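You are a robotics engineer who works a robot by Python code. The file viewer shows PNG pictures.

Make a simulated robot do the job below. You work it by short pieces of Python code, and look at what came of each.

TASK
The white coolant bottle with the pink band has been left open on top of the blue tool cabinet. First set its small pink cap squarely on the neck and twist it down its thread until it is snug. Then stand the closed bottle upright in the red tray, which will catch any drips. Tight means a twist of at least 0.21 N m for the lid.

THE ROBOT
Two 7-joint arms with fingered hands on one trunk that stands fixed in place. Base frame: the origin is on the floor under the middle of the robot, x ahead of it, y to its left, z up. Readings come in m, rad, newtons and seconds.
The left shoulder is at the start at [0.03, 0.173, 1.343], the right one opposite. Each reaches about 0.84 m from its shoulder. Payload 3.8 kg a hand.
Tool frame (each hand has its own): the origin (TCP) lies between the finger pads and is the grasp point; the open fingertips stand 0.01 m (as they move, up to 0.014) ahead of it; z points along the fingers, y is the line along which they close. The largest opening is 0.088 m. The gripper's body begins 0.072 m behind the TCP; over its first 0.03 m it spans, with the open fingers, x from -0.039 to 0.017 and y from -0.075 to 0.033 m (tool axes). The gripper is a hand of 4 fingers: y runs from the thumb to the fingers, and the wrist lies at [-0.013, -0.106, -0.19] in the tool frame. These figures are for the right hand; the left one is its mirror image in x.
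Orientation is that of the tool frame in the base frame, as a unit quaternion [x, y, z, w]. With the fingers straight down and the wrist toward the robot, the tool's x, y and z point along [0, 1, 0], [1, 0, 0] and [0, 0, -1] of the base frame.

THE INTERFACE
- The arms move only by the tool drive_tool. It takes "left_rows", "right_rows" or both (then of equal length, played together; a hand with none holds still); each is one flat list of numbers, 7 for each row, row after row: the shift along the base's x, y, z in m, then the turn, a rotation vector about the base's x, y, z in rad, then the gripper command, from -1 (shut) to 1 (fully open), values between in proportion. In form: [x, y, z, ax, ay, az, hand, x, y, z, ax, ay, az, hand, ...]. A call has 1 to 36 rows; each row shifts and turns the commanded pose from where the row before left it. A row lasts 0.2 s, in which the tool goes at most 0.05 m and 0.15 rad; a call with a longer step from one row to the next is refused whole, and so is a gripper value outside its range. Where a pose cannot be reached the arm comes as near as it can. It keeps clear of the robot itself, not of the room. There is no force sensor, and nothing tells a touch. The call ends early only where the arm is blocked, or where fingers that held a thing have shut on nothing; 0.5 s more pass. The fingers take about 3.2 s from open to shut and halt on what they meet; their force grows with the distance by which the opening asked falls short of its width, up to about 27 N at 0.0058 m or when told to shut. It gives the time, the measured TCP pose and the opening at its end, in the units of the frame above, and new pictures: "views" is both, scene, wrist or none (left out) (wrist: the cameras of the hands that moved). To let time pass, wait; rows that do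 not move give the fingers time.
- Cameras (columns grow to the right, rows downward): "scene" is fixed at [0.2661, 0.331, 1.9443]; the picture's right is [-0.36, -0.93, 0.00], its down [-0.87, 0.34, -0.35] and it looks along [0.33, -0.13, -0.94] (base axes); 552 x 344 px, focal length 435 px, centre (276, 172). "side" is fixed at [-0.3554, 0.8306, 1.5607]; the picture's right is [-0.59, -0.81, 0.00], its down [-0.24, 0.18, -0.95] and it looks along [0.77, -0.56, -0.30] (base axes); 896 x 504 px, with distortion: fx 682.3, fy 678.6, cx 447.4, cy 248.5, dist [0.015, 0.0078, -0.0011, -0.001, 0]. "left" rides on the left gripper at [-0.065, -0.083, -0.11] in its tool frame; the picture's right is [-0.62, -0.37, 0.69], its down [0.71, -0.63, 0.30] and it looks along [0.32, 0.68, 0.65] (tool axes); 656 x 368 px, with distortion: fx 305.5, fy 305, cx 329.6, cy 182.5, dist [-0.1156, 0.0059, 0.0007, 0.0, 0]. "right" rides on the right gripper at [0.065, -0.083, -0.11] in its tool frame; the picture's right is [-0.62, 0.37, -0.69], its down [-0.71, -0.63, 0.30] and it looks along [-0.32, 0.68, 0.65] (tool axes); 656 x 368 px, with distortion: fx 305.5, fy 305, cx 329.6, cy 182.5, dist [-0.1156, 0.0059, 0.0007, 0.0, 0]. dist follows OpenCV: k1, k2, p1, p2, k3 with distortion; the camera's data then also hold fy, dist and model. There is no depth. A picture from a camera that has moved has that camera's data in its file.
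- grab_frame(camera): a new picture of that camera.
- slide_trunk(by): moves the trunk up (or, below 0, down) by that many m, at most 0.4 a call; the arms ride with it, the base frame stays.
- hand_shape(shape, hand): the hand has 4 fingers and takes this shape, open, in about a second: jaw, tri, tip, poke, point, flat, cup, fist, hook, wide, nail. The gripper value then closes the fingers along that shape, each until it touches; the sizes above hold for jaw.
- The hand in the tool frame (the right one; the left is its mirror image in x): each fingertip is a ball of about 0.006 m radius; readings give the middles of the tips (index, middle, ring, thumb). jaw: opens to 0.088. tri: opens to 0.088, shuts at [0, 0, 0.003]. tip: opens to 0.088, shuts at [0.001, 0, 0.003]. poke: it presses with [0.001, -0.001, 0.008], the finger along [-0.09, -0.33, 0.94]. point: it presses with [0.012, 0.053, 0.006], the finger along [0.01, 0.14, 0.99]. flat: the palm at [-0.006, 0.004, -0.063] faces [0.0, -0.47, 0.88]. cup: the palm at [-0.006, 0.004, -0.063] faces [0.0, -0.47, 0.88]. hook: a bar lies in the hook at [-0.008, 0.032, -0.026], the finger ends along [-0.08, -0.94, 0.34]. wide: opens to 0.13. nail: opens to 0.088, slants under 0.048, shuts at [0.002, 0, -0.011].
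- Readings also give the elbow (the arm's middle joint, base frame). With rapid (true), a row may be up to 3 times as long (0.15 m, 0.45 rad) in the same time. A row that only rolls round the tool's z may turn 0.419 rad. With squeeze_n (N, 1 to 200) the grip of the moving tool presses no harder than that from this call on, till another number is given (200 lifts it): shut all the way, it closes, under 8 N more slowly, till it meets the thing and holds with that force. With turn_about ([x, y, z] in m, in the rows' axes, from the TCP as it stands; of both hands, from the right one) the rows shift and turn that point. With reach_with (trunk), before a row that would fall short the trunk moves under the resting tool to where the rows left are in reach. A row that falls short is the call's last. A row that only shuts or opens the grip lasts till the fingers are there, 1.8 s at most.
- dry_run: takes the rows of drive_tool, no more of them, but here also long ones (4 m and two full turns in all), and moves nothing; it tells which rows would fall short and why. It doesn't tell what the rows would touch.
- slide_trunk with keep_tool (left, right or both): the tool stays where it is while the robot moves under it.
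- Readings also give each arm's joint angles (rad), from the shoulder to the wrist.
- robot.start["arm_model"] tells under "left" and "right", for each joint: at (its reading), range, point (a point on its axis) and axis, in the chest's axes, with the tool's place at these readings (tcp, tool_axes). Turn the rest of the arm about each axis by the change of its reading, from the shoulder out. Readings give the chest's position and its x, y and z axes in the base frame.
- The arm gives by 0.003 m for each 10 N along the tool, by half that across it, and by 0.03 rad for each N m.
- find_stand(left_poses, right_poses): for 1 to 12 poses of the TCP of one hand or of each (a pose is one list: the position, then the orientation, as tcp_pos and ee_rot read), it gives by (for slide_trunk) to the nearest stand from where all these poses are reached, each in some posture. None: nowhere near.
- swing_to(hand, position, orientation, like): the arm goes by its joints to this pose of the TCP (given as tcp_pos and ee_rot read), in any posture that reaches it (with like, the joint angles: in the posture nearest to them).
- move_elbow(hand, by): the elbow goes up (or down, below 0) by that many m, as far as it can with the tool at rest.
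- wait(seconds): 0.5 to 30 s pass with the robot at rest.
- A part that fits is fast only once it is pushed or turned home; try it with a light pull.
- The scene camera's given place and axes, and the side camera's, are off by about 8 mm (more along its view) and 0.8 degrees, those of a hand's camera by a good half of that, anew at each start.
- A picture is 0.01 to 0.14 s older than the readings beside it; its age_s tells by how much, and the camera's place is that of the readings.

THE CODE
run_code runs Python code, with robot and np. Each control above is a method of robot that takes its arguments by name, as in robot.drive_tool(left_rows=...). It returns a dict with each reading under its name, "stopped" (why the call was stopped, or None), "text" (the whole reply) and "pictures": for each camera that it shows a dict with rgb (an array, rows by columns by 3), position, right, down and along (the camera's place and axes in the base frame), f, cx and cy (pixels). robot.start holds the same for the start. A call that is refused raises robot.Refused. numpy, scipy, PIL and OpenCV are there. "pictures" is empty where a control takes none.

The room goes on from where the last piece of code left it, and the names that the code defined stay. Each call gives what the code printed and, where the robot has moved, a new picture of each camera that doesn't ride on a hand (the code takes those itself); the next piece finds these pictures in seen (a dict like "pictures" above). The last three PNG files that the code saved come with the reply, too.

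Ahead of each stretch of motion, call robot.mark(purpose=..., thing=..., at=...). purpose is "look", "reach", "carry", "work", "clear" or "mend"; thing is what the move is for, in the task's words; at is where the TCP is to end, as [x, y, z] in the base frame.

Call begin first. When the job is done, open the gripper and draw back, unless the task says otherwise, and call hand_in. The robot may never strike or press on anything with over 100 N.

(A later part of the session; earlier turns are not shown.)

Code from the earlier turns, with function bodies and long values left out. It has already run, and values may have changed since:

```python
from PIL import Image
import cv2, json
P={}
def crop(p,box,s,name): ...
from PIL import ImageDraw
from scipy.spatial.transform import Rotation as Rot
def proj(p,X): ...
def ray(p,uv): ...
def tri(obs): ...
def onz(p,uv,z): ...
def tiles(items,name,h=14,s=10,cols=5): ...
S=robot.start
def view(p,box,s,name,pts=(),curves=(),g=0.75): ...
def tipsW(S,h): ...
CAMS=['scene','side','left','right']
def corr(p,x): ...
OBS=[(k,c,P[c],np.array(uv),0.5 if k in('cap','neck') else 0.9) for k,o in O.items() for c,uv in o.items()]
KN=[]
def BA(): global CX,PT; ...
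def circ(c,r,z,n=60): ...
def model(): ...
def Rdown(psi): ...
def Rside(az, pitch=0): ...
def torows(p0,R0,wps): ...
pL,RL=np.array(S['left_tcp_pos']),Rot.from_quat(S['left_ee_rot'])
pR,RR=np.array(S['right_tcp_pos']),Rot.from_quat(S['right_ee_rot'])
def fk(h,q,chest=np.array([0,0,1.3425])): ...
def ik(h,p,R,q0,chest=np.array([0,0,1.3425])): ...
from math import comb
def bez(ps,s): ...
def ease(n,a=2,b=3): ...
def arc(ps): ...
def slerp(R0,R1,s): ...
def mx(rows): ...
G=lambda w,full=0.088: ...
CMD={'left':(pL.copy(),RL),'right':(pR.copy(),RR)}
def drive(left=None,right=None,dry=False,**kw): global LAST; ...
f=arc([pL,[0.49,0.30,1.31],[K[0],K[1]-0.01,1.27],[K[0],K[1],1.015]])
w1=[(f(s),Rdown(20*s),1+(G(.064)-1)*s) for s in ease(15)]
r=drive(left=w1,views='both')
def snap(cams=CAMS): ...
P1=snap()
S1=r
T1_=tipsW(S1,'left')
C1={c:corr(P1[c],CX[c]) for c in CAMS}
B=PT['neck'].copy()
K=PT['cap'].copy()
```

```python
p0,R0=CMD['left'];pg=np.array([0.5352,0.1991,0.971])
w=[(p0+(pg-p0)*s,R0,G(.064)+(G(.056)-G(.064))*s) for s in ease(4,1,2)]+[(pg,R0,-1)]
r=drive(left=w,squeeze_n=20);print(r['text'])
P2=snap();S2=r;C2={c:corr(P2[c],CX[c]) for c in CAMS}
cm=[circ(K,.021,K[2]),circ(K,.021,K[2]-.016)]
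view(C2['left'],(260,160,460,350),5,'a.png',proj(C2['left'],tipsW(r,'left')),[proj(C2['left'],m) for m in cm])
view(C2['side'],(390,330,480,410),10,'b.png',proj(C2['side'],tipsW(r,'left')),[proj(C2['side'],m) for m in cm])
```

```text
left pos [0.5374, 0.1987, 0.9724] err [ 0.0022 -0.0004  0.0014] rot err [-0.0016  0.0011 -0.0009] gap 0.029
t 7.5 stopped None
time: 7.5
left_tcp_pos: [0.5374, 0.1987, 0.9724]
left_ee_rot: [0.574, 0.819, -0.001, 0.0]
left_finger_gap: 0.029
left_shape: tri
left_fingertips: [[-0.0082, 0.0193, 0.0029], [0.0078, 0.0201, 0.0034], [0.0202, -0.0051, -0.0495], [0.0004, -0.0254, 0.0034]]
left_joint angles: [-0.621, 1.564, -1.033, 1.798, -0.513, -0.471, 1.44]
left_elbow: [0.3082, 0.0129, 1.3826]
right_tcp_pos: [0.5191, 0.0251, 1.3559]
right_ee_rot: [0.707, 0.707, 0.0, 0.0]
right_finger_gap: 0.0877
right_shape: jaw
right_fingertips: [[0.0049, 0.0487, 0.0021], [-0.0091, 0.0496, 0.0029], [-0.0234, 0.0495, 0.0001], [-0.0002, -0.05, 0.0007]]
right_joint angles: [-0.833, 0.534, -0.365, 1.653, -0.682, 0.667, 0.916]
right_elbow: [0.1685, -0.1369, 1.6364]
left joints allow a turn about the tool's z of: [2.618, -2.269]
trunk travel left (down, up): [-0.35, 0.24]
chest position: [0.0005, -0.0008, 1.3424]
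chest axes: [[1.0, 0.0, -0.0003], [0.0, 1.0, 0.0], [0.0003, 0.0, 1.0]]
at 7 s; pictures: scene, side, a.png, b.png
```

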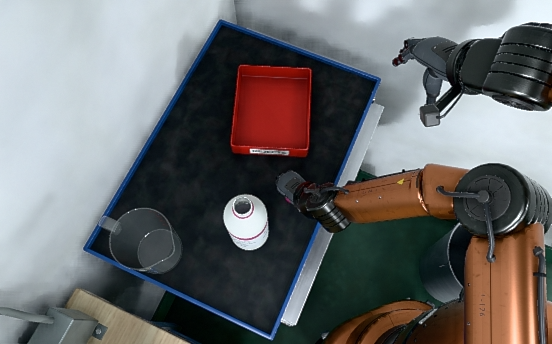

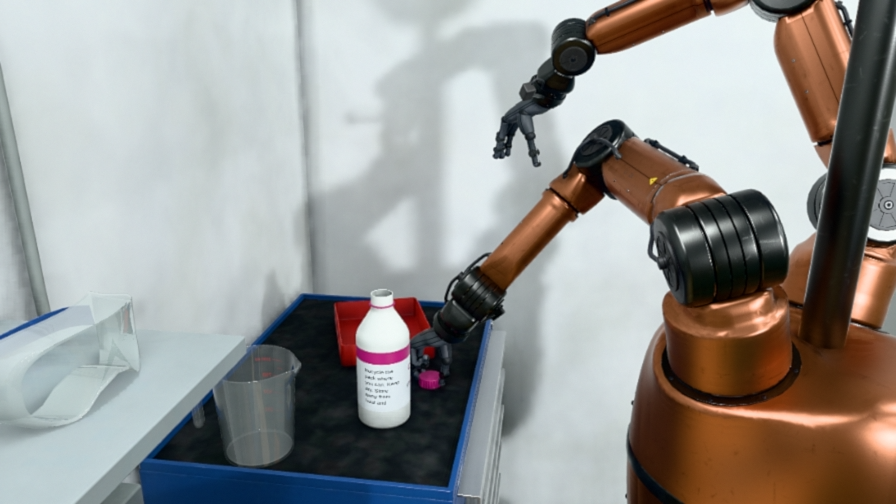

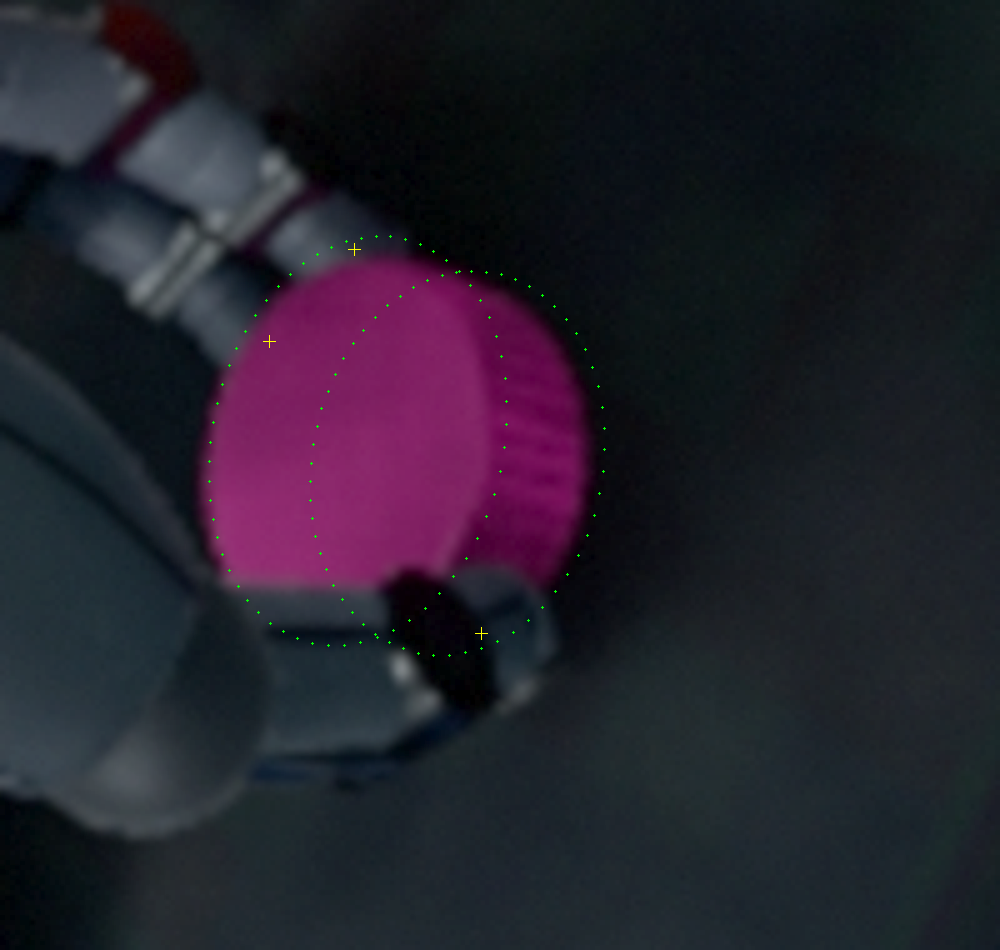

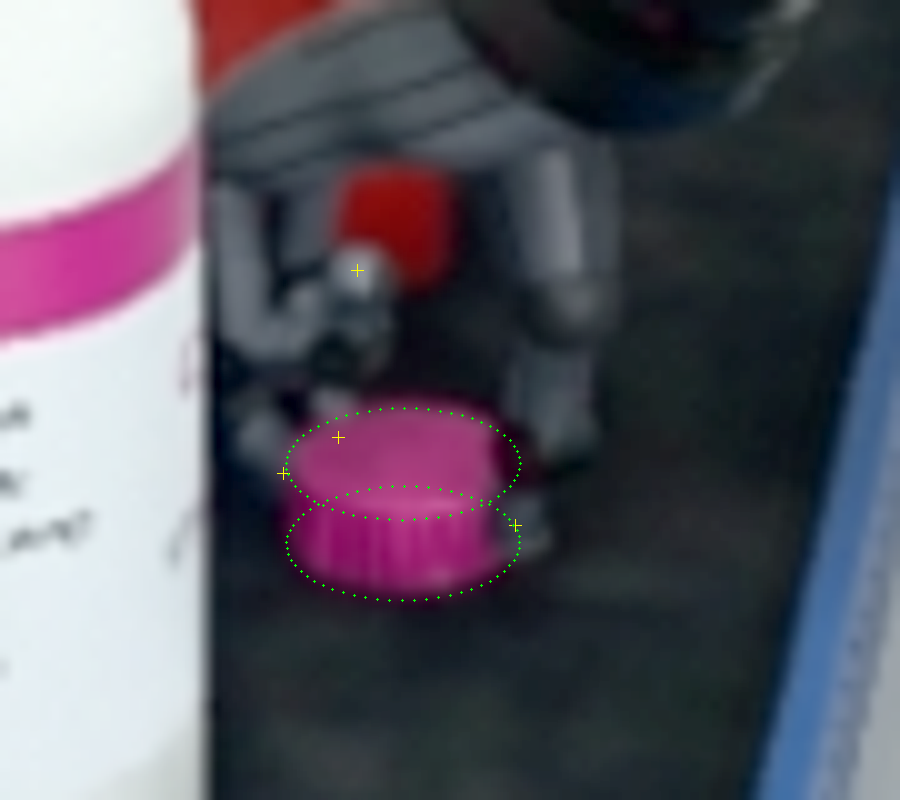

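```python
def plan2(az,psi1,n=30,zh=1.08,short=0.012):
    pl,Rl=CMD['left'];pr,Rr=CMD['right']
    fl=arc([pl,pl+[0,0,.2],[pl[0],pl[1],1.27],[B[0],B[1]-.04,1.27],[B[0],B[1],1.215]])
    nl=22;sl=np.r_[ease(nl,3,4),np.ones(n-nl)];sr=np.r_[0,0,0,ease(nl-3,2,2),np.ones(n-nl)]
    L=[(fl(s),Rdown(20+(psi1-20)*t),-1) for s,t in zip(sl,sr)]
    d=np.array([np.cos(np.radians(az)),np.sin(np.radians(az)),0]);e=np.array([B[0],B[1],zh])-short*d
    fr=arc([pr,[0.50,-0.02,1.2],e-.30*d,e-.16*d,e])
    k=7;s2=np.r_[np.zeros(k),ease(n-k,3,7)];t2=np.r_[np.zeros(k),ease(n-k-6,2,2),np.ones(6)]
    Rw=[(fr(s),slerp(Rr,Rside(az),t),1) for s,t in zip(s2,t2)]
    return L,Rw
for az in (70,80,90):
  for psi1 in (120,150):
    L,Rw=plan2(az,psi1)
    print(az,psi1);drive(L,Rw,dry=True)
    L2=L[1::2]+[([B[0],B[1],1.18],Rdown(psi1-20*i),-1) for i in range(0,18)];R2=Rw[1::2]+[Rw[-1]]*18
    drive(L2,R2,dry=True);print()
```

```text
70 120
[(30, np.float64(0.02), np.float64(0.103)), (30, np.float64(0.029), np.float64(0.107))] every row is in reach
left fingertips at the last pose, as now bent (base frame): [[0.489, 0.344, 1.213], [0.475, 0.336, 1.213], [0.477, 0.307, 1.266], [0.504, 0.301, 1.213]]
right fingertips at the last pose, as now bent (base frame): [[0.534, 0.297, 1.086], [0.536, 0.298, 1.072], [0.535, 0.295, 1.058], [0.441, 0.33, 1.081]]
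[(33, np.float64(0.041), np.float64(0.349)), (33, np.float64(0.058), np.float64(0.213))] every row is in reach
left fingertips at the last pose, as now bent (base frame): [[0.482, 0.341, 1.178], [0.471, 0.33, 1.178], [0.483, 0.303, 1.231], [0.511, 0.307, 1.178]]
right fingertips at the last pose, as now bent (base frame): [[0.535, 0.297, 1.086], [0.536, 0.297, 1.072], [0.535, 0.295, 1.058], [0.441, 0.33, 1.081]]

70 150
[(30, np.float64(0.02), np.float64(0.133)), (30, np.float64(0.029), np.float64(0.107))] every row is in reach
left fingertips at the last pose, as now bent (base frame): [[0.479, 0.34, 1.213], [0.47, 0.326, 1.213], [0.487, 0.302, 1.266], [0.513, 0.311, 1.213]]
right fingertips at the last pose, as now bent (base frame): [[0.534, 0.297, 1.086], [0.536, 0.298, 1.072], [0.535, 0.295, 1.058], [0.441, 0.33, 1.081]]
[(33, np.float64(0.041), np.float64(0.349)), (33, np.float64(0.058), np.float64(0.213))] every row is in reach
left fingertips at the last pose, as now bent (base frame): [[0.474, 0.334, 1.178], [0.471, 0.319, 1.178], [0.494, 0.301, 1.231], [0.516, 0.319, 1.178]]
right fingertips at the last pose, as now bent (base frame): [[0.535, 0.297, 1.086], [0.536, 0.297, 1.072], [0.535, 0.295, 1.058], [0.441, 0.33, 1.081]]

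80 120
[(30, np.float64(0.02), np.float64(0.103)), (30, np.float64(0.028), np.float64(0.105))] every row is in reach
left fingertips at the last pose, as now bent (base frame): [[0.489, 0.344, 1.213], [0.475, 0.336, 1.213], [0.477, 0.307, 1.266], [0.504, 0.301, 1.213]]
right fingertips at the last pose, as now bent (base frame): [[0.538, 0.304, 1.086], [0.539, 0.305, 1.072], [0.539, 0.302, 1.058], [0.441, 0.32, 1.081]]
[(33, np.float64(0.041), np.float64(0.349)), (33, np.float64(0.057), np.float64(0.21))] every row is in reach
left fingertips at the last pose, as now bent (base frame): [[0.482, 0.341, 1.178], [0.471, 0.33, 1.178], [0.483, 0.303, 1.231], [0.511, 0.307, 1.178]]
right fingertips at the last pose, as now bent (base frame): [[0.538, 0.305, 1.085], [0.54, 0.305, 1.071], [0.539, 0.302, 1.057], [0.441, 0.321, 1.08]]

80 150
[(30, np.float64(0.02), np.float64(0.133)), (30, np.float64(0.028), np.float64(0.105))] every row is in reach
left fingertips at the last pose, as now bent (base frame): [[0.479, 0.34, 1.213], [0.47, 0.326, 1.213], [0.487, 0.302, 1.266], [0.513, 0.311, 1.213]]
right fingertips at the last pose, as now bent (base frame): [[0.538, 0.304, 1.086], [0.539, 0.305, 1.072], [0.539, 0.302, 1.058], [0.441, 0.32, 1.081]]
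[(33, np.float64(0.041), np.float64(0.349)), (33, np.float64(0.057), np.float64(0.21))] every row is in reach
left fingertips at the last pose, as now bent (base frame): [[0.474, 0.334, 1.178], [0.471, 0.319, 1.178], [0.494, 0.301, 1.231], [0.516, 0.319, 1.178]]
right fingertips at the last pose, as now bent (base frame): [[0.538, 0.305, 1.085], [0.54, 0.305, 1.071], [0.539, 0.302, 1.057], [0.441, 0.321, 1.08]]

90 120
[(30, np.float64(0.02), np.float64(0.103)), (30, np.float64(0.028), np.float64(0.105))] every row is in reach
left fingertips at the last pose, as now bent (base frame): [[0.489, 0.344, 1.213], [0.475, 0.336, 1.213], [0.477, 0.307, 1.266], [0.504, 0.301, 1.213]]
right fingertips at the last pose, as now bent (base frame): [[0.541, 0.313, 1.085], [0.542, 0.314, 1.071], [0.542, 0.311, 1.057], [0.442, 0.312, 1.08]]
[(33, np.float64(0.041), np.float64(0.349)), (33, np.float64(0.056), np.float64(0.209))] every row is in reach
left fingertips at the last pose, as now bent (base frame): [[0.482, 0.341, 1.178], [0.471, 0.33, 1.178], [0.483, 0.303, 1.231], [0.511, 0.307, 1.178]]
right fingertips at the last pose, as now bent (base frame): [[0.541, 0.313, 1.086], [0.542, 0.314, 1.072], [0.542, 0.311, 1.058], [0.442, 0.312, 1.081]]

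90 150
[(30, np.float64(0.02), np.float64(0.133)), (30, np.float64(0.028), np.float64(0.105))] every row is in reach
left fingertips at the last pose, as now bent (base frame): [[0.479, 0.34, 1.213], [0.47, 0.326, 1.213], [0.487, 0.302, 1.266], [0.513, 0.311, 1.213]]
right fingertips at the last pose, as now bent (base frame): [[0.541, 0.313, 1.085], [0.542, 0.314, 1.071], [0.542, 0.311, 1.057], [0.442, 0.312, 1.08]]
[(33, np.float64(0.041), np.float64(0.349)), (33, np.float64(0.056), np.float64(0.209))] every row is in reach
left fingertips at the last pose, as now bent (base frame): [[0.474, 0.334, 1.178], [0.471, 0.319, 1.178], [0.494, 0.301, 1.231], [0.516, 0.319, 1.178]]
right fingertips at the last pose, as now bent (base frame): [[0.541, 0.313, 1.086], [0.542, 0.314, 1.072], [0.542, 0.311, 1.058], [0.442, 0.312, 1.081]]
at 7 s; pictures: scene, side
```

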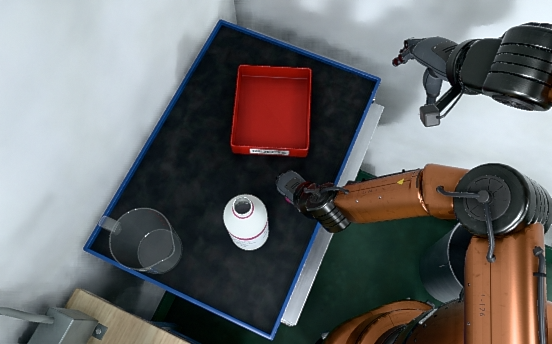

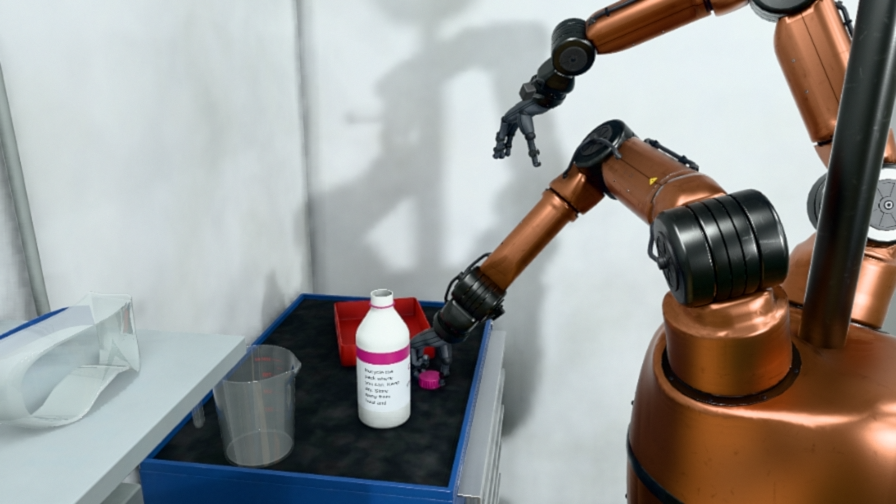

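```python
AZ=80;PSI=150;ZH=1.08
dR=np.array([np.cos(np.radians(AZ)),np.sin(np.radians(AZ)),0])
pl,Rl=CMD['left'];pr,Rr=CMD['right']
co=np.array([0,-0.002,0])
endL=np.array([B[0],B[1],1.212])-Rdown(PSI).apply(co)-[0.001,0,0]
fl=arc([pl,pl+[0,0,.2],[pl[0],pl[1],1.27],[endL[0],endL[1]-.04,1.27],endL])
n=23;nl=20;sl=np.r_[ease(nl,3,4),np.ones(n-nl)];sr=np.r_[0,0,ease(nl-2,2,2),np.ones(n-nl)]
L=[(fl(s),Rdown(20+(PSI-20)*t),-1) for s,t in zip(sl,sr)]
e=np.array([B[0],B[1],ZH])-0.08*dR
fr=arc([pr,[0.50,-0.02,1.2],e-.22*dR,e-.1*dR,e])
k=6;s2=np.r_[np.zeros(k),ease(n-k,3,3)];t2=np.r_[np.zeros(k),ease(n-k-1,2,2),1]
Rw=[(fr(s),slerp(Rr,Rside(AZ),t),1) for s,t in zip(s2,t2)]
for a,b in zip(L,Rw):print(a[0].round(3),round(np.linalg.norm(a[0][:2]-B[:2]),3),b[0].round(3))
drive(L,Rw,dry=True)
eb=np.array([B[0],B[1],ZH])
for azt in (60,70):
    R3=Rw[::2]+[(eb,Rside(AZ),1),(eb,Rside(AZ),1),(eb+[0,0,.08],Rside(AZ),1),([.735,.177,1.16],Rside(azt),1),([.735,.177,1.08],Rside(azt),1)]
    L3=L[::2]+[L[-1]]+[([.42,.46,1.32],Rdown(60),1)]*4
    drive(L3,R3,dry=True)
```

```text
[0.535 0.199 0.977] 0.132 [0.519 0.025 1.356]
[0.535 0.199 0.988] 0.132 [0.519 0.025 1.356]
[0.535 0.199 1.005] 0.132 [0.519 0.025 1.356]
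[0.535 0.199 1.028] 0.131 [0.519 0.025 1.356]
[0.535 0.2   1.051] 0.131 [0.519 0.025 1.356]
[0.535 0.2   1.074] 0.131 [0.519 0.025 1.356]
[0.534 0.201 1.097] 0.13 [0.518 0.023 1.348]
[0.533 0.202 1.12 ] 0.128 [0.516 0.019 1.333]
[0.532 0.205 1.143] 0.125 [0.512 0.014 1.31 ]
[0.531 0.208 1.166] 0.122 [0.506 0.011 1.279]
[0.528 0.213 1.188] 0.116 [0.499 0.01  1.248]
[0.524 0.221 1.209] 0.108 [0.491 0.013 1.217]
[0.519 0.232 1.228] 0.095 [0.483 0.021 1.187]
[0.511 0.249 1.242] 0.077 [0.475 0.034 1.159]
[0.503 0.269 1.246] 0.055 [0.468 0.052 1.134]
[0.495 0.29  1.241] 0.033 [0.464 0.076 1.113]
[0.491 0.305 1.232] 0.018 [0.462 0.104 1.098]
[0.489 0.316 1.223] 0.008 [0.462 0.134 1.089]
[0.488 0.321 1.216] 0.003 [0.465 0.166 1.083]
[0.488 0.324 1.212] 0.003 [0.469 0.197 1.081]
[0.488 0.324 1.212] 0.003 [0.473 0.221 1.08 ]
[0.488 0.324 1.212] 0.003 [0.476 0.236 1.08 ]
[0.488 0.324 1.212] 0.003 [0.477 0.244 1.08 ]
[(23, np.float64(0.023), np.float64(0.142)), (23, np.float64(0.032), np.float64(0.113))] every row is in reach
left fingertips at the last pose, as now bent (base frame): [[0.476, 0.34, 1.21], [0.467, 0.327, 1.21], [0.483, 0.303, 1.263], [0.51, 0.311, 1.21]]
right fingertips at the last pose, as now bent (base frame): [[0.526, 0.238, 1.086], [0.528, 0.238, 1.072], [0.527, 0.236, 1.058], [0.429, 0.254, 1.081]]
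[(17, np.float64(0.187), np.float64(1.571)), (17, np.float64(0.284), np.float64(0.349))] right hand would fall short: row 17 (row 17: joint 2 at its end (1 is at the shoulder); short by 0.02 m and 0.0 rad; the last pose is in reach with the trunk moved by -0.05 m; with reach_with the robot looks for a place from which the rows are in reach)
left fingertips at the last pose, as now bent (base frame): [[0.437, 0.472, 1.318], [0.424, 0.481, 1.318], [0.399, 0.465, 1.371], [0.408, 0.438, 1.318]]
right fingertips at the last pose, as now bent (base frame): [[0.779, 0.154, 1.086], [0.78, 0.154, 1.072], [0.779, 0.152, 1.058], [0.693, 0.203, 1.081]]
[(17, np.float64(0.187), np.float64(1.571)), (17, np.float64(0.284), np.float64(0.225))] right hand would fall short: row 17 (row 17: the arm is stretched; short by 0.04 m and 0.0 rad; the last pose is in reach with the trunk moved by -0.05 m; with reach_with the robot looks for a place from which the rows are in reach)
left fingertips at the last pose, as now bent (base frame): [[0.437, 0.472, 1.318], [0.424, 0.481, 1.318], [0.399, 0.465, 1.371], [0.408, 0.438, 1.318]]
right fingertips at the last pose, as now bent (base frame): [[0.782, 0.162, 1.086], [0.784, 0.163, 1.072], [0.783, 0.16, 1.058], [0.689, 0.195, 1.081]]
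at 7 s; pictures: scene, side
```

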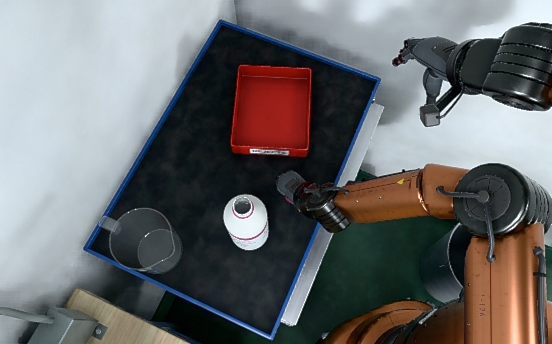

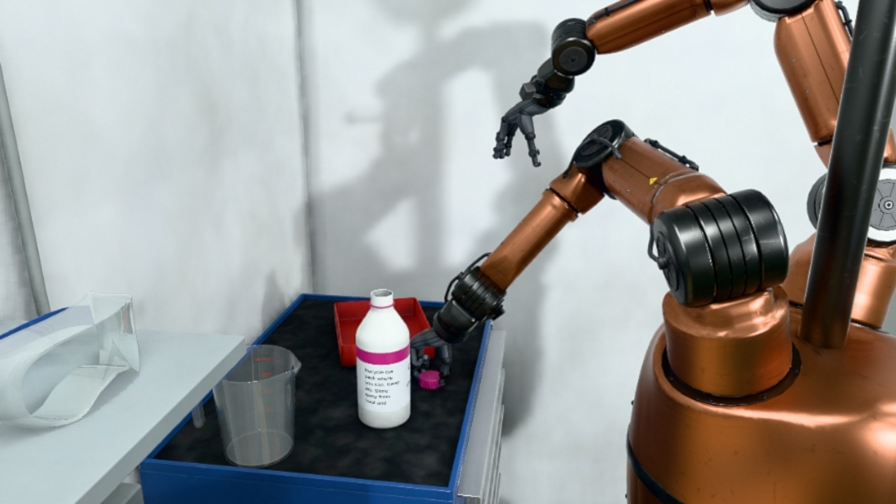

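```python
robot.mark(purpose='carry',thing='small pink cap',at=[float(endL[0]),float(endL[1]),1.182])
r=robot.hand_shape(shape='wide',hand='right');print(r['right_fingertips'],r['left_finger_gap'])
r=drive(L,Rw);print(r['text'])
P3=snap();S3=r;C3={c:corr(P3[c],CX[c]) for c in CAMS}
def bottle(B):return [circ(B,.0172,B[2],40),circ(B,.0195,B[2]-.0175,40),circ(B,.043,1.096),circ(B,.043,1.076),circ(B,.042,0.962)]
def capm(r):
    c=np.array(r['left_tcp_pos'])+Rot.from_quat(r['left_ee_rot']).apply([0,-.002,-.0025]);return [circ(c,.0205,c[2],40),circ(c,.0205,c[2]-.016,40)]
tt=np.r_[tipsW(r,'left'),tipsW(r,'right')]
view(C3['right'],(0,0,656,368),2,'a.png',proj(C3['right'],tt),[proj(C3['right'],m) for m in bottle(B)+capm(r)])
view(C3['side'],(330,230,450,330),9,'b.png',proj(C3['side'],tt),[proj(C3['side'],m) for m in bottle(B)+capm(r)])
view(C3['left'],(260,160,500,368),5,'c.png',proj(C3['left'],tt),[proj(C3['left'],m) for m in bottle(B)+capm(r)])
```

```text
[[0.0047, 0.0665, -0.0063], [-0.0092, 0.07, -0.0102], [-0.0234, 0.0697, -0.0133], [-0.0018, -0.07, -0.012]] 0.0279
left pos [0.4898, 0.324, 1.2123] err [ 0.0014 -0.0001  0.0003] rot err [ 0.0017  0.001  -0.0044] gap 0.0275
right pos [0.4783, 0.2451, 1.0807] err [0.0011 0.0008 0.0007] rot err [ 0.002  -0.0002  0.0003] gap 0.1292
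t 14.3 stopped None
time: 14.3
left_tcp_pos: [0.4898, 0.324, 1.2123]
left_ee_rot: [-0.498, 0.867, 0.001, 0.0]
left_finger_gap: 0.0275
left_shape: tri
left_fingertips: [[-0.0076, 0.0184, 0.0026], [0.0078, 0.0201, 0.0034], [0.0212, -0.0025, -0.0544], [-0.0004, -0.0248, 0.0033]]
left_joint angles: [-0.264, 0.958, -0.733, 1.182, -0.197, 1.557, 2.423]
left_elbow: [0.3065, 0.1835, 1.5103]
right_tcp_pos: [0.4783, 0.2451, 1.0807]
right_ee_rot: [0.541, 0.454, 0.542, -0.455]
right_finger_gap: 0.1292
right_shape: wide
right_fingertips: [[0.0052, 0.0702, -0.012], [-0.0094, 0.0713, -0.0104], [-0.0235, 0.0711, -0.0141], [-0.0001, -0.0707, -0.013]]
right_joint angles: [-0.45, 1.593, -0.024, 1.604, -0.271, -1.396, 1.319]
right_elbow: [0.3225, -0.0259, 1.3466]
left joints allow a turn about the tool's z of: [6.283, -1.047]
right joints allow a turn about the tool's z of: [3.316, -1.571]
trunk travel left (down, up): [-0.35, 0.24]
chest position: [0.0001, 0.0005, 1.3402]
chest axes: [[1.0, 0.0, -0.0003], [0.0, 1.0, -0.0002], [0.0003, 0.0002, 1.0]]
at 14 s; pictures: scene, side, a.png, b.png, c.png
```

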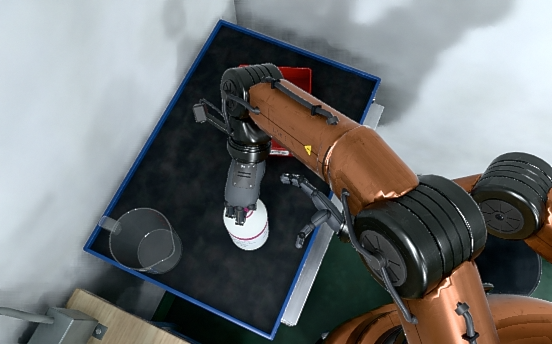

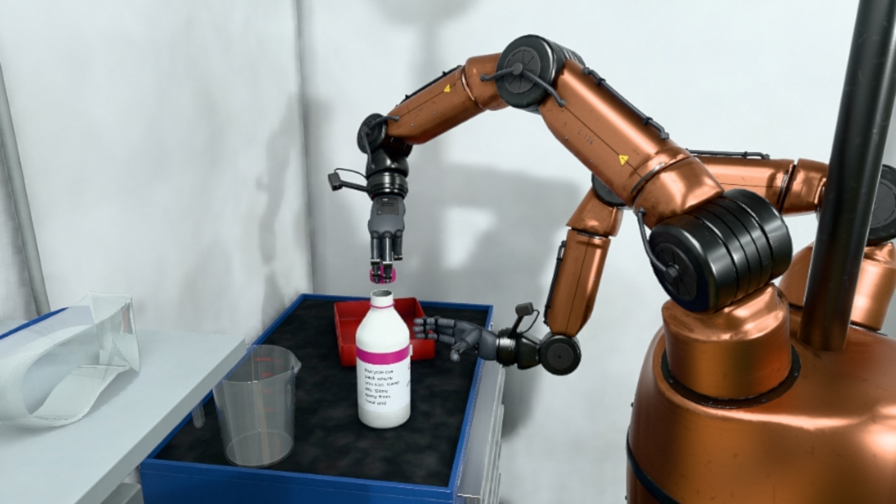

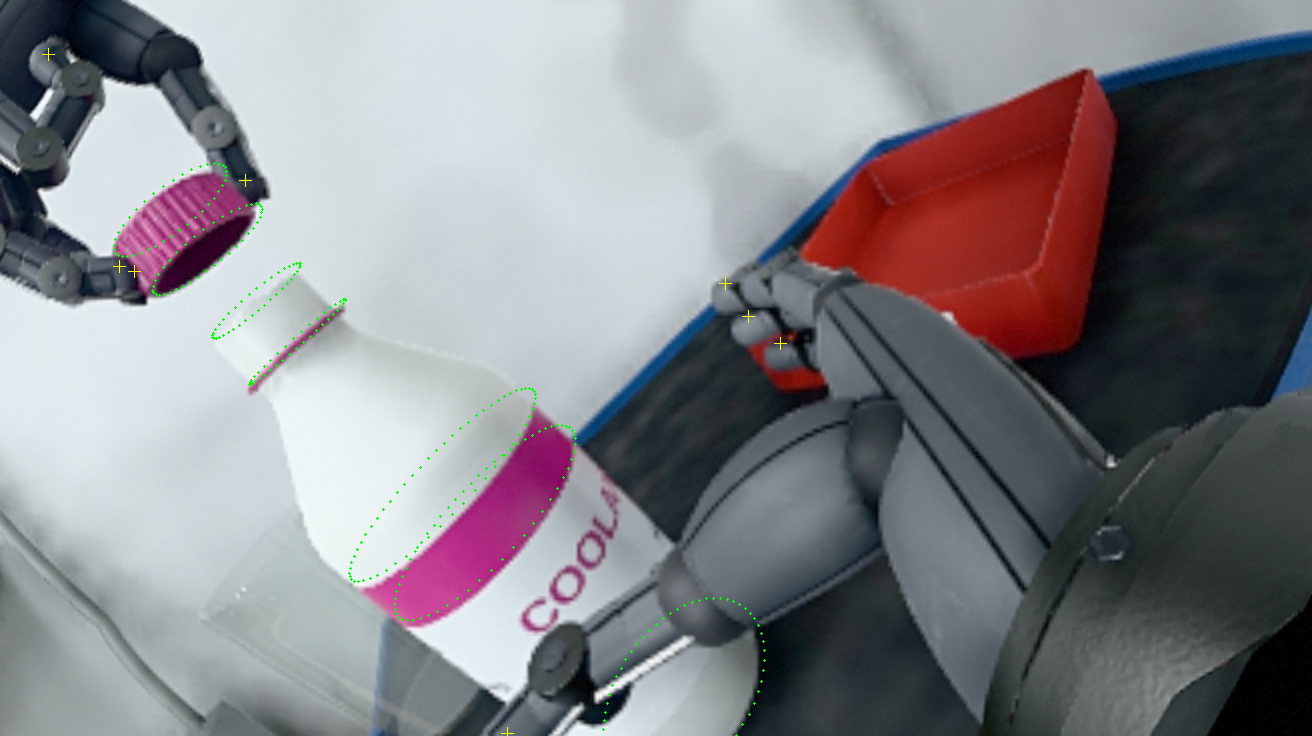

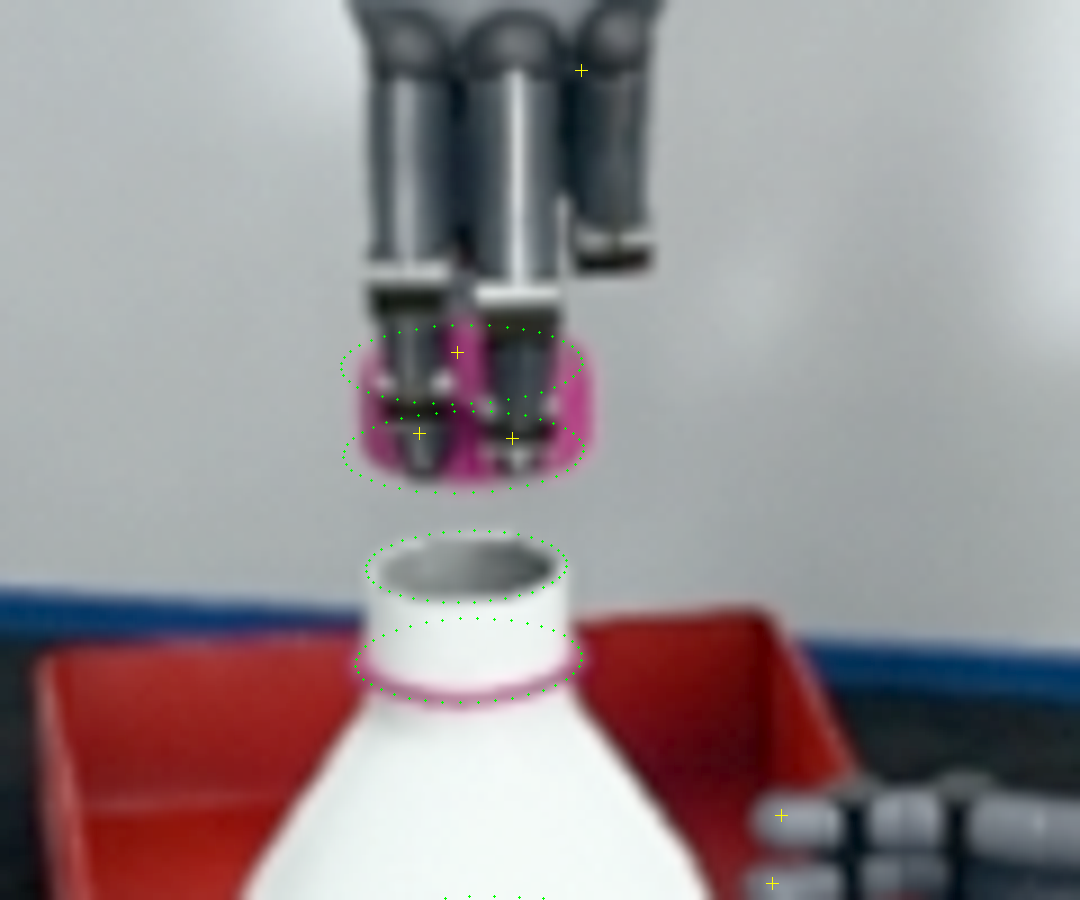

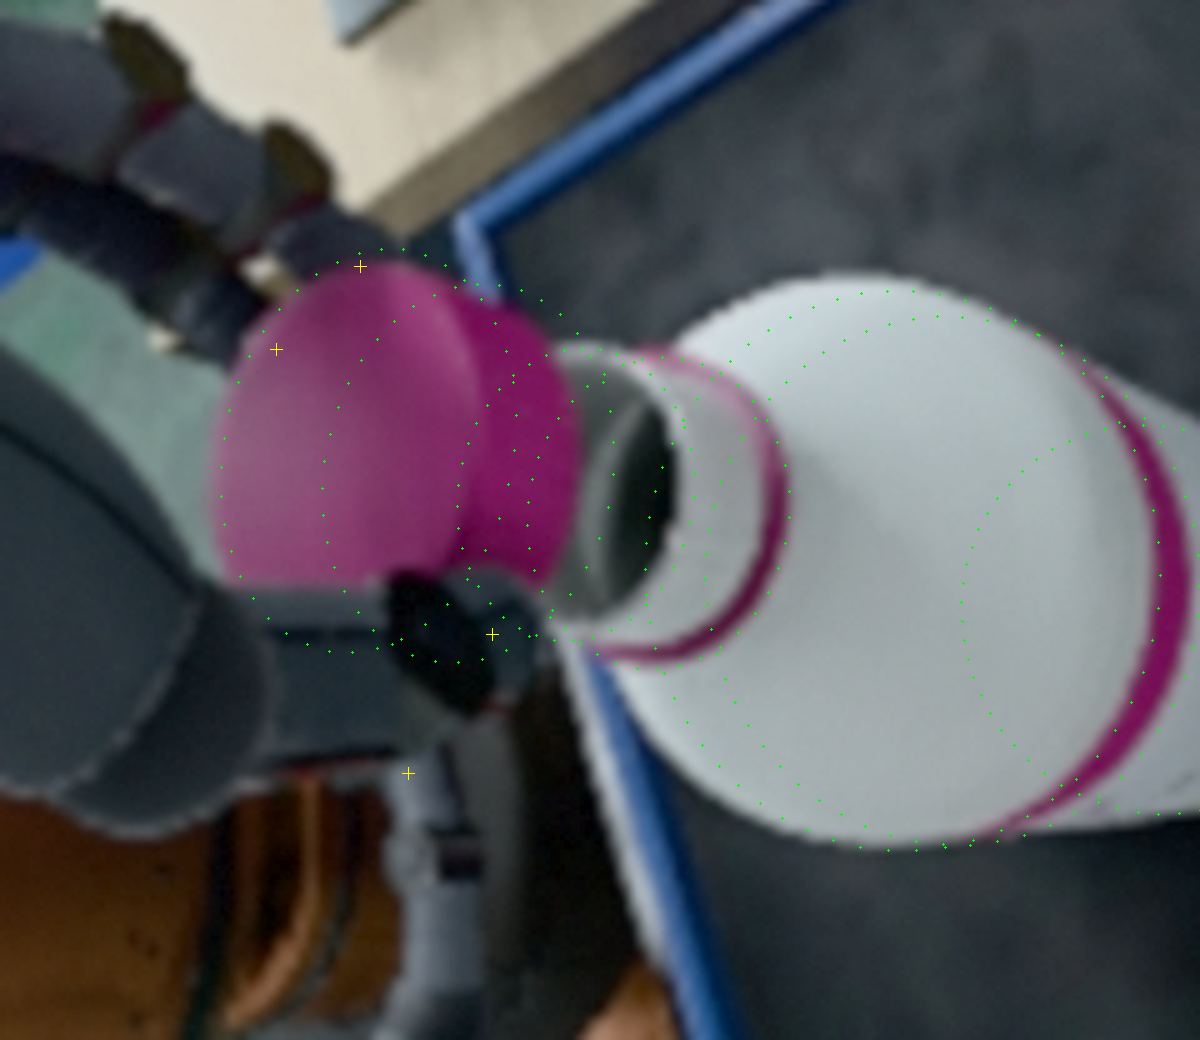

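```python
view(C3['right'],(40,65,190,205),7,'a.png',g=1)
view(C3['left'],(290,200,430,310),8,'b.png',g=0.8)
def pinkness(p):
    a=p['rgb'].astype(float);return (a[...,0]+a[...,2])/2-a[...,1]
def rectify(p,center,half=(0.05,0.045),res=0.0001):
    v=center-p['position'];v[2]=0;v/=np.linalg.norm(v);u=np.array([v[1],-v[0],0])
    a=np.arange(-half[0],half[0],res);b=np.arange(half[1],-half[1],-res)
    A_,B_=np.meshgrid(a,b);X=center+A_[...,None]*u+B_[...,None]*np.array([0,0,1.])
    uv=proj(p,X.reshape(-1,3)).reshape(*A_.shape,2).astype(np.float32)-0.5
    im=Image.fromarray(cv2.remap(p['rgb'],uv[...,0],uv[...,1],cv2.INTER_CUBIC));d=ImageDraw.Draw(im)
    for x in (-.02,0,.02):d.line([(x+half[0])/res,0,(x+half[0])/res,im.height],fill='lime')
    for z in np.arange(np.ceil((center[2]-half[1])*100),(center[2]+half[1])*100)/100:
        y=(center[2]+half[1]-z)/res;d.line([0,y,im.width,y],fill='cyan');d.text((2,y),f'{z:.2f}',fill='blue')
    return im,u
im,u=rectify(C3['right'],np.array([B[0],B[1],1.185]));im.save('c.png');print(u)
```

```text
[ 0.8273 -0.5618  0.    ]
at 14 s; pictures: a.png, b.png, c.png
```

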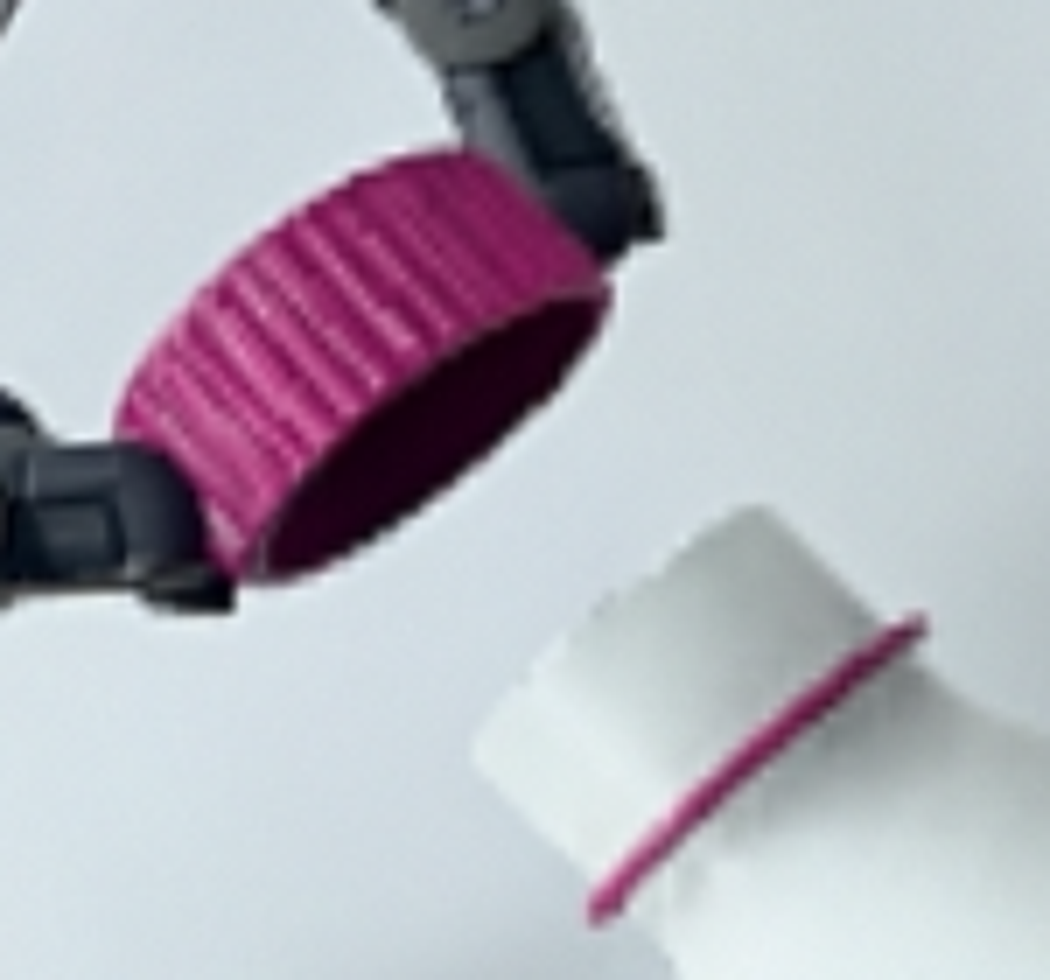

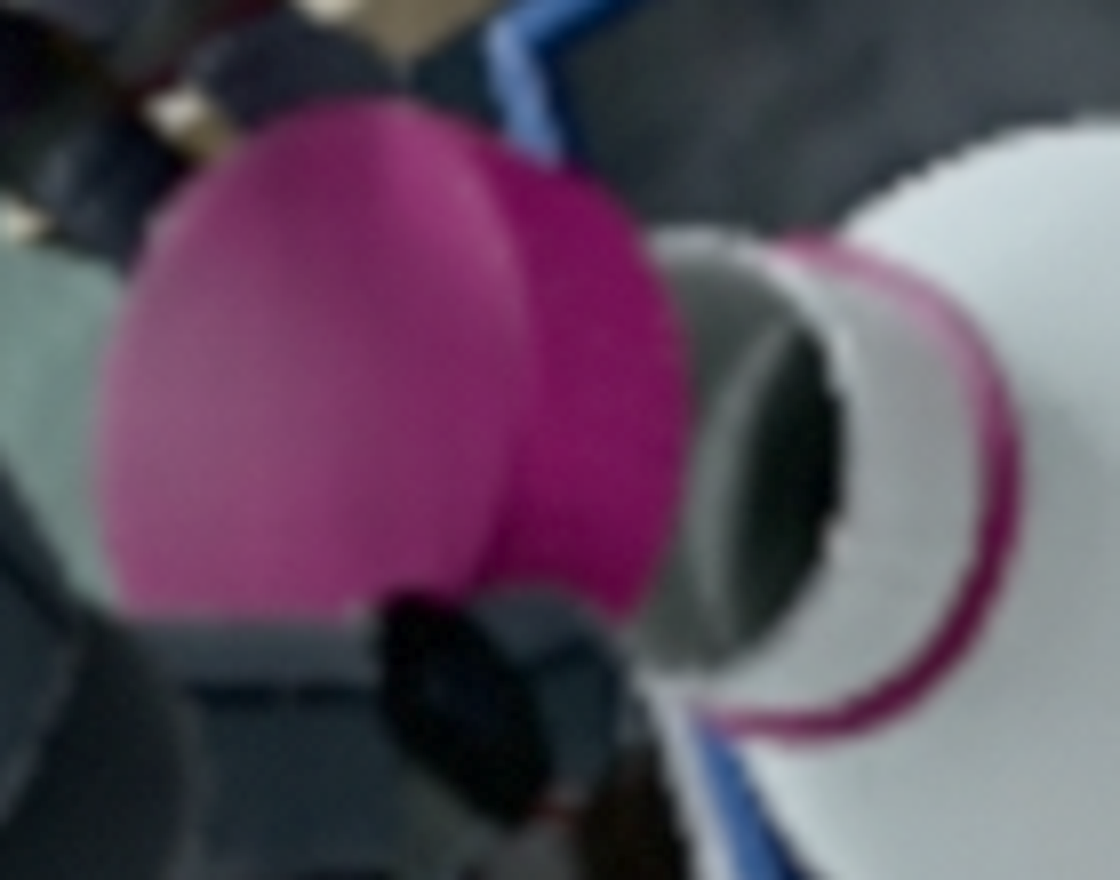

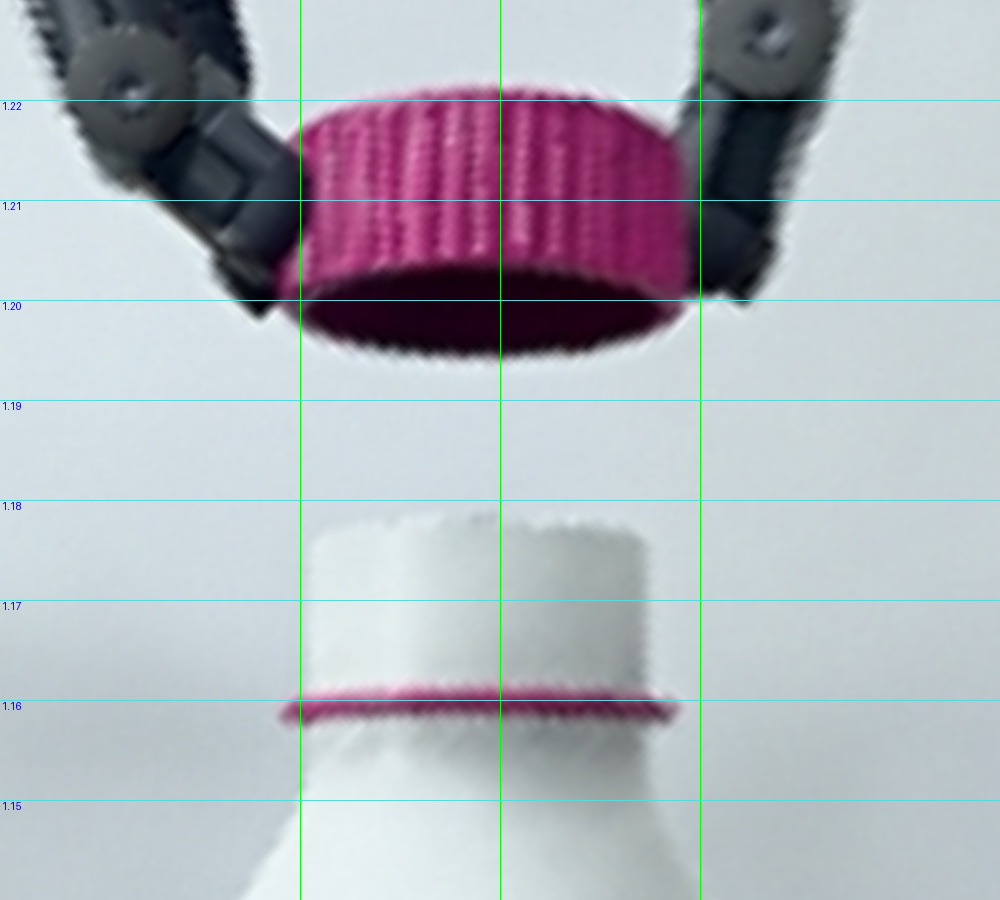

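```python
pr,Rr=CMD['right']
eR=np.array([B[0]-.001,B[1],ZH])+Rr.apply([0,0.001,0.008])-[.0007,.0005,0]
robot.mark(purpose='reach',thing='white coolant bottle',at=[float(v) for v in eR])
ss=ease(7,2,3);gs=[1,1,1,1,.9,.75,.6]
w=[(pr+(eR-pr)*s,Rr,g) for s,g in zip(ss,gs)]+[(eR,Rr,-1)]
r=drive(right=w,squeeze_n=25);print(r['text'])
P4=snap();S4=r;C4={c:corr(P4[c],CX[c]) for c in CAMS}
tt=np.r_[tipsW(r,'left'),tipsW(r,'right')]
view(C4['right'],(0,0,656,368),2,'a.png',proj(C4['right'],tt),[proj(C4['right'],m) for m in bottle(B)+capm(r)])
view(C4['side'],(320,240,470,440),6,'b.png',proj(C4['side'],tt),[proj(C4['side'],m) for m in bottle(B)+capm(r)])
def rect3(Cx,name,z=1.18,cams=('right','side','left')):
    out=Image.new('RGB',(700*len(cams),900))
    for i,c in enumerate(cams):
        im,u=rectify(Cx[c],np.array([B[0],B[1],z]),half=(0.035,0.045));out.paste(im,(700*i,0));print(c,u)
    out.save(name)
rect3(C4,'c.png')
```

```text
right pos [0.4912, 0.3304, 1.0817] err [-0.0006  0.0001  0.0017] rot err [ 0.0018 -0.0022 -0.0017] gap 0.0747
t 18.1 stopped None
time: 18.1
left_tcp_pos: [0.4896, 0.3239, 1.2124]
left_ee_rot: [-0.498, 0.867, 0.001, 0.0]
left_finger_gap: 0.0272
left_shape: tri
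left_fingertips: [[-0.0076, 0.0184, 0.0026], [0.0053, 0.0196, 0.0031], [0.0212, -0.0025, -0.0544], [-0.0004, -0.0254, 0.0022]]
left_joint angles: [-0.262, 0.963, -0.733, 1.185, -0.195, 1.55, 2.424]
left_elbow: [0.3078, 0.1819, 1.5133]
right_tcp_pos: [0.4912, 0.3304, 1.0817]
right_ee_rot: [0.541, 0.454, 0.543, -0.454]
right_finger_gap: 0.0747
right_shape: wide
right_fingertips: [[0.0048, 0.0454, 0.0029], [-0.0093, 0.0415, 0.0041], [-0.0225, 0.0419, 0.0011], [0.0013, -0.047, 0.002]]
right_joint angles: [-0.555, 1.726, 0.054, 1.269, -0.169, -1.185, 1.281]
right_elbow: [0.2954, 0.0113, 1.3208]
right joints allow a turn about the tool's z of: [2.443, -0.873]
trunk travel left (down, up): [-0.35, 0.24]
chest position: [0.0002, 0.0007, 1.3439]
chest axes: [[1.0, 0.0, -0.0002], [0.0, 1.0, 0.0], [0.0002, 0.0, 1.0]]
right [ 0.6565 -0.7544  0.    ]
side [-0.5159 -0.8567  0.    ]
left [-0.1763  0.9843  0.    ]
at 18 s; pictures: scene, side, a.png, b.png
```

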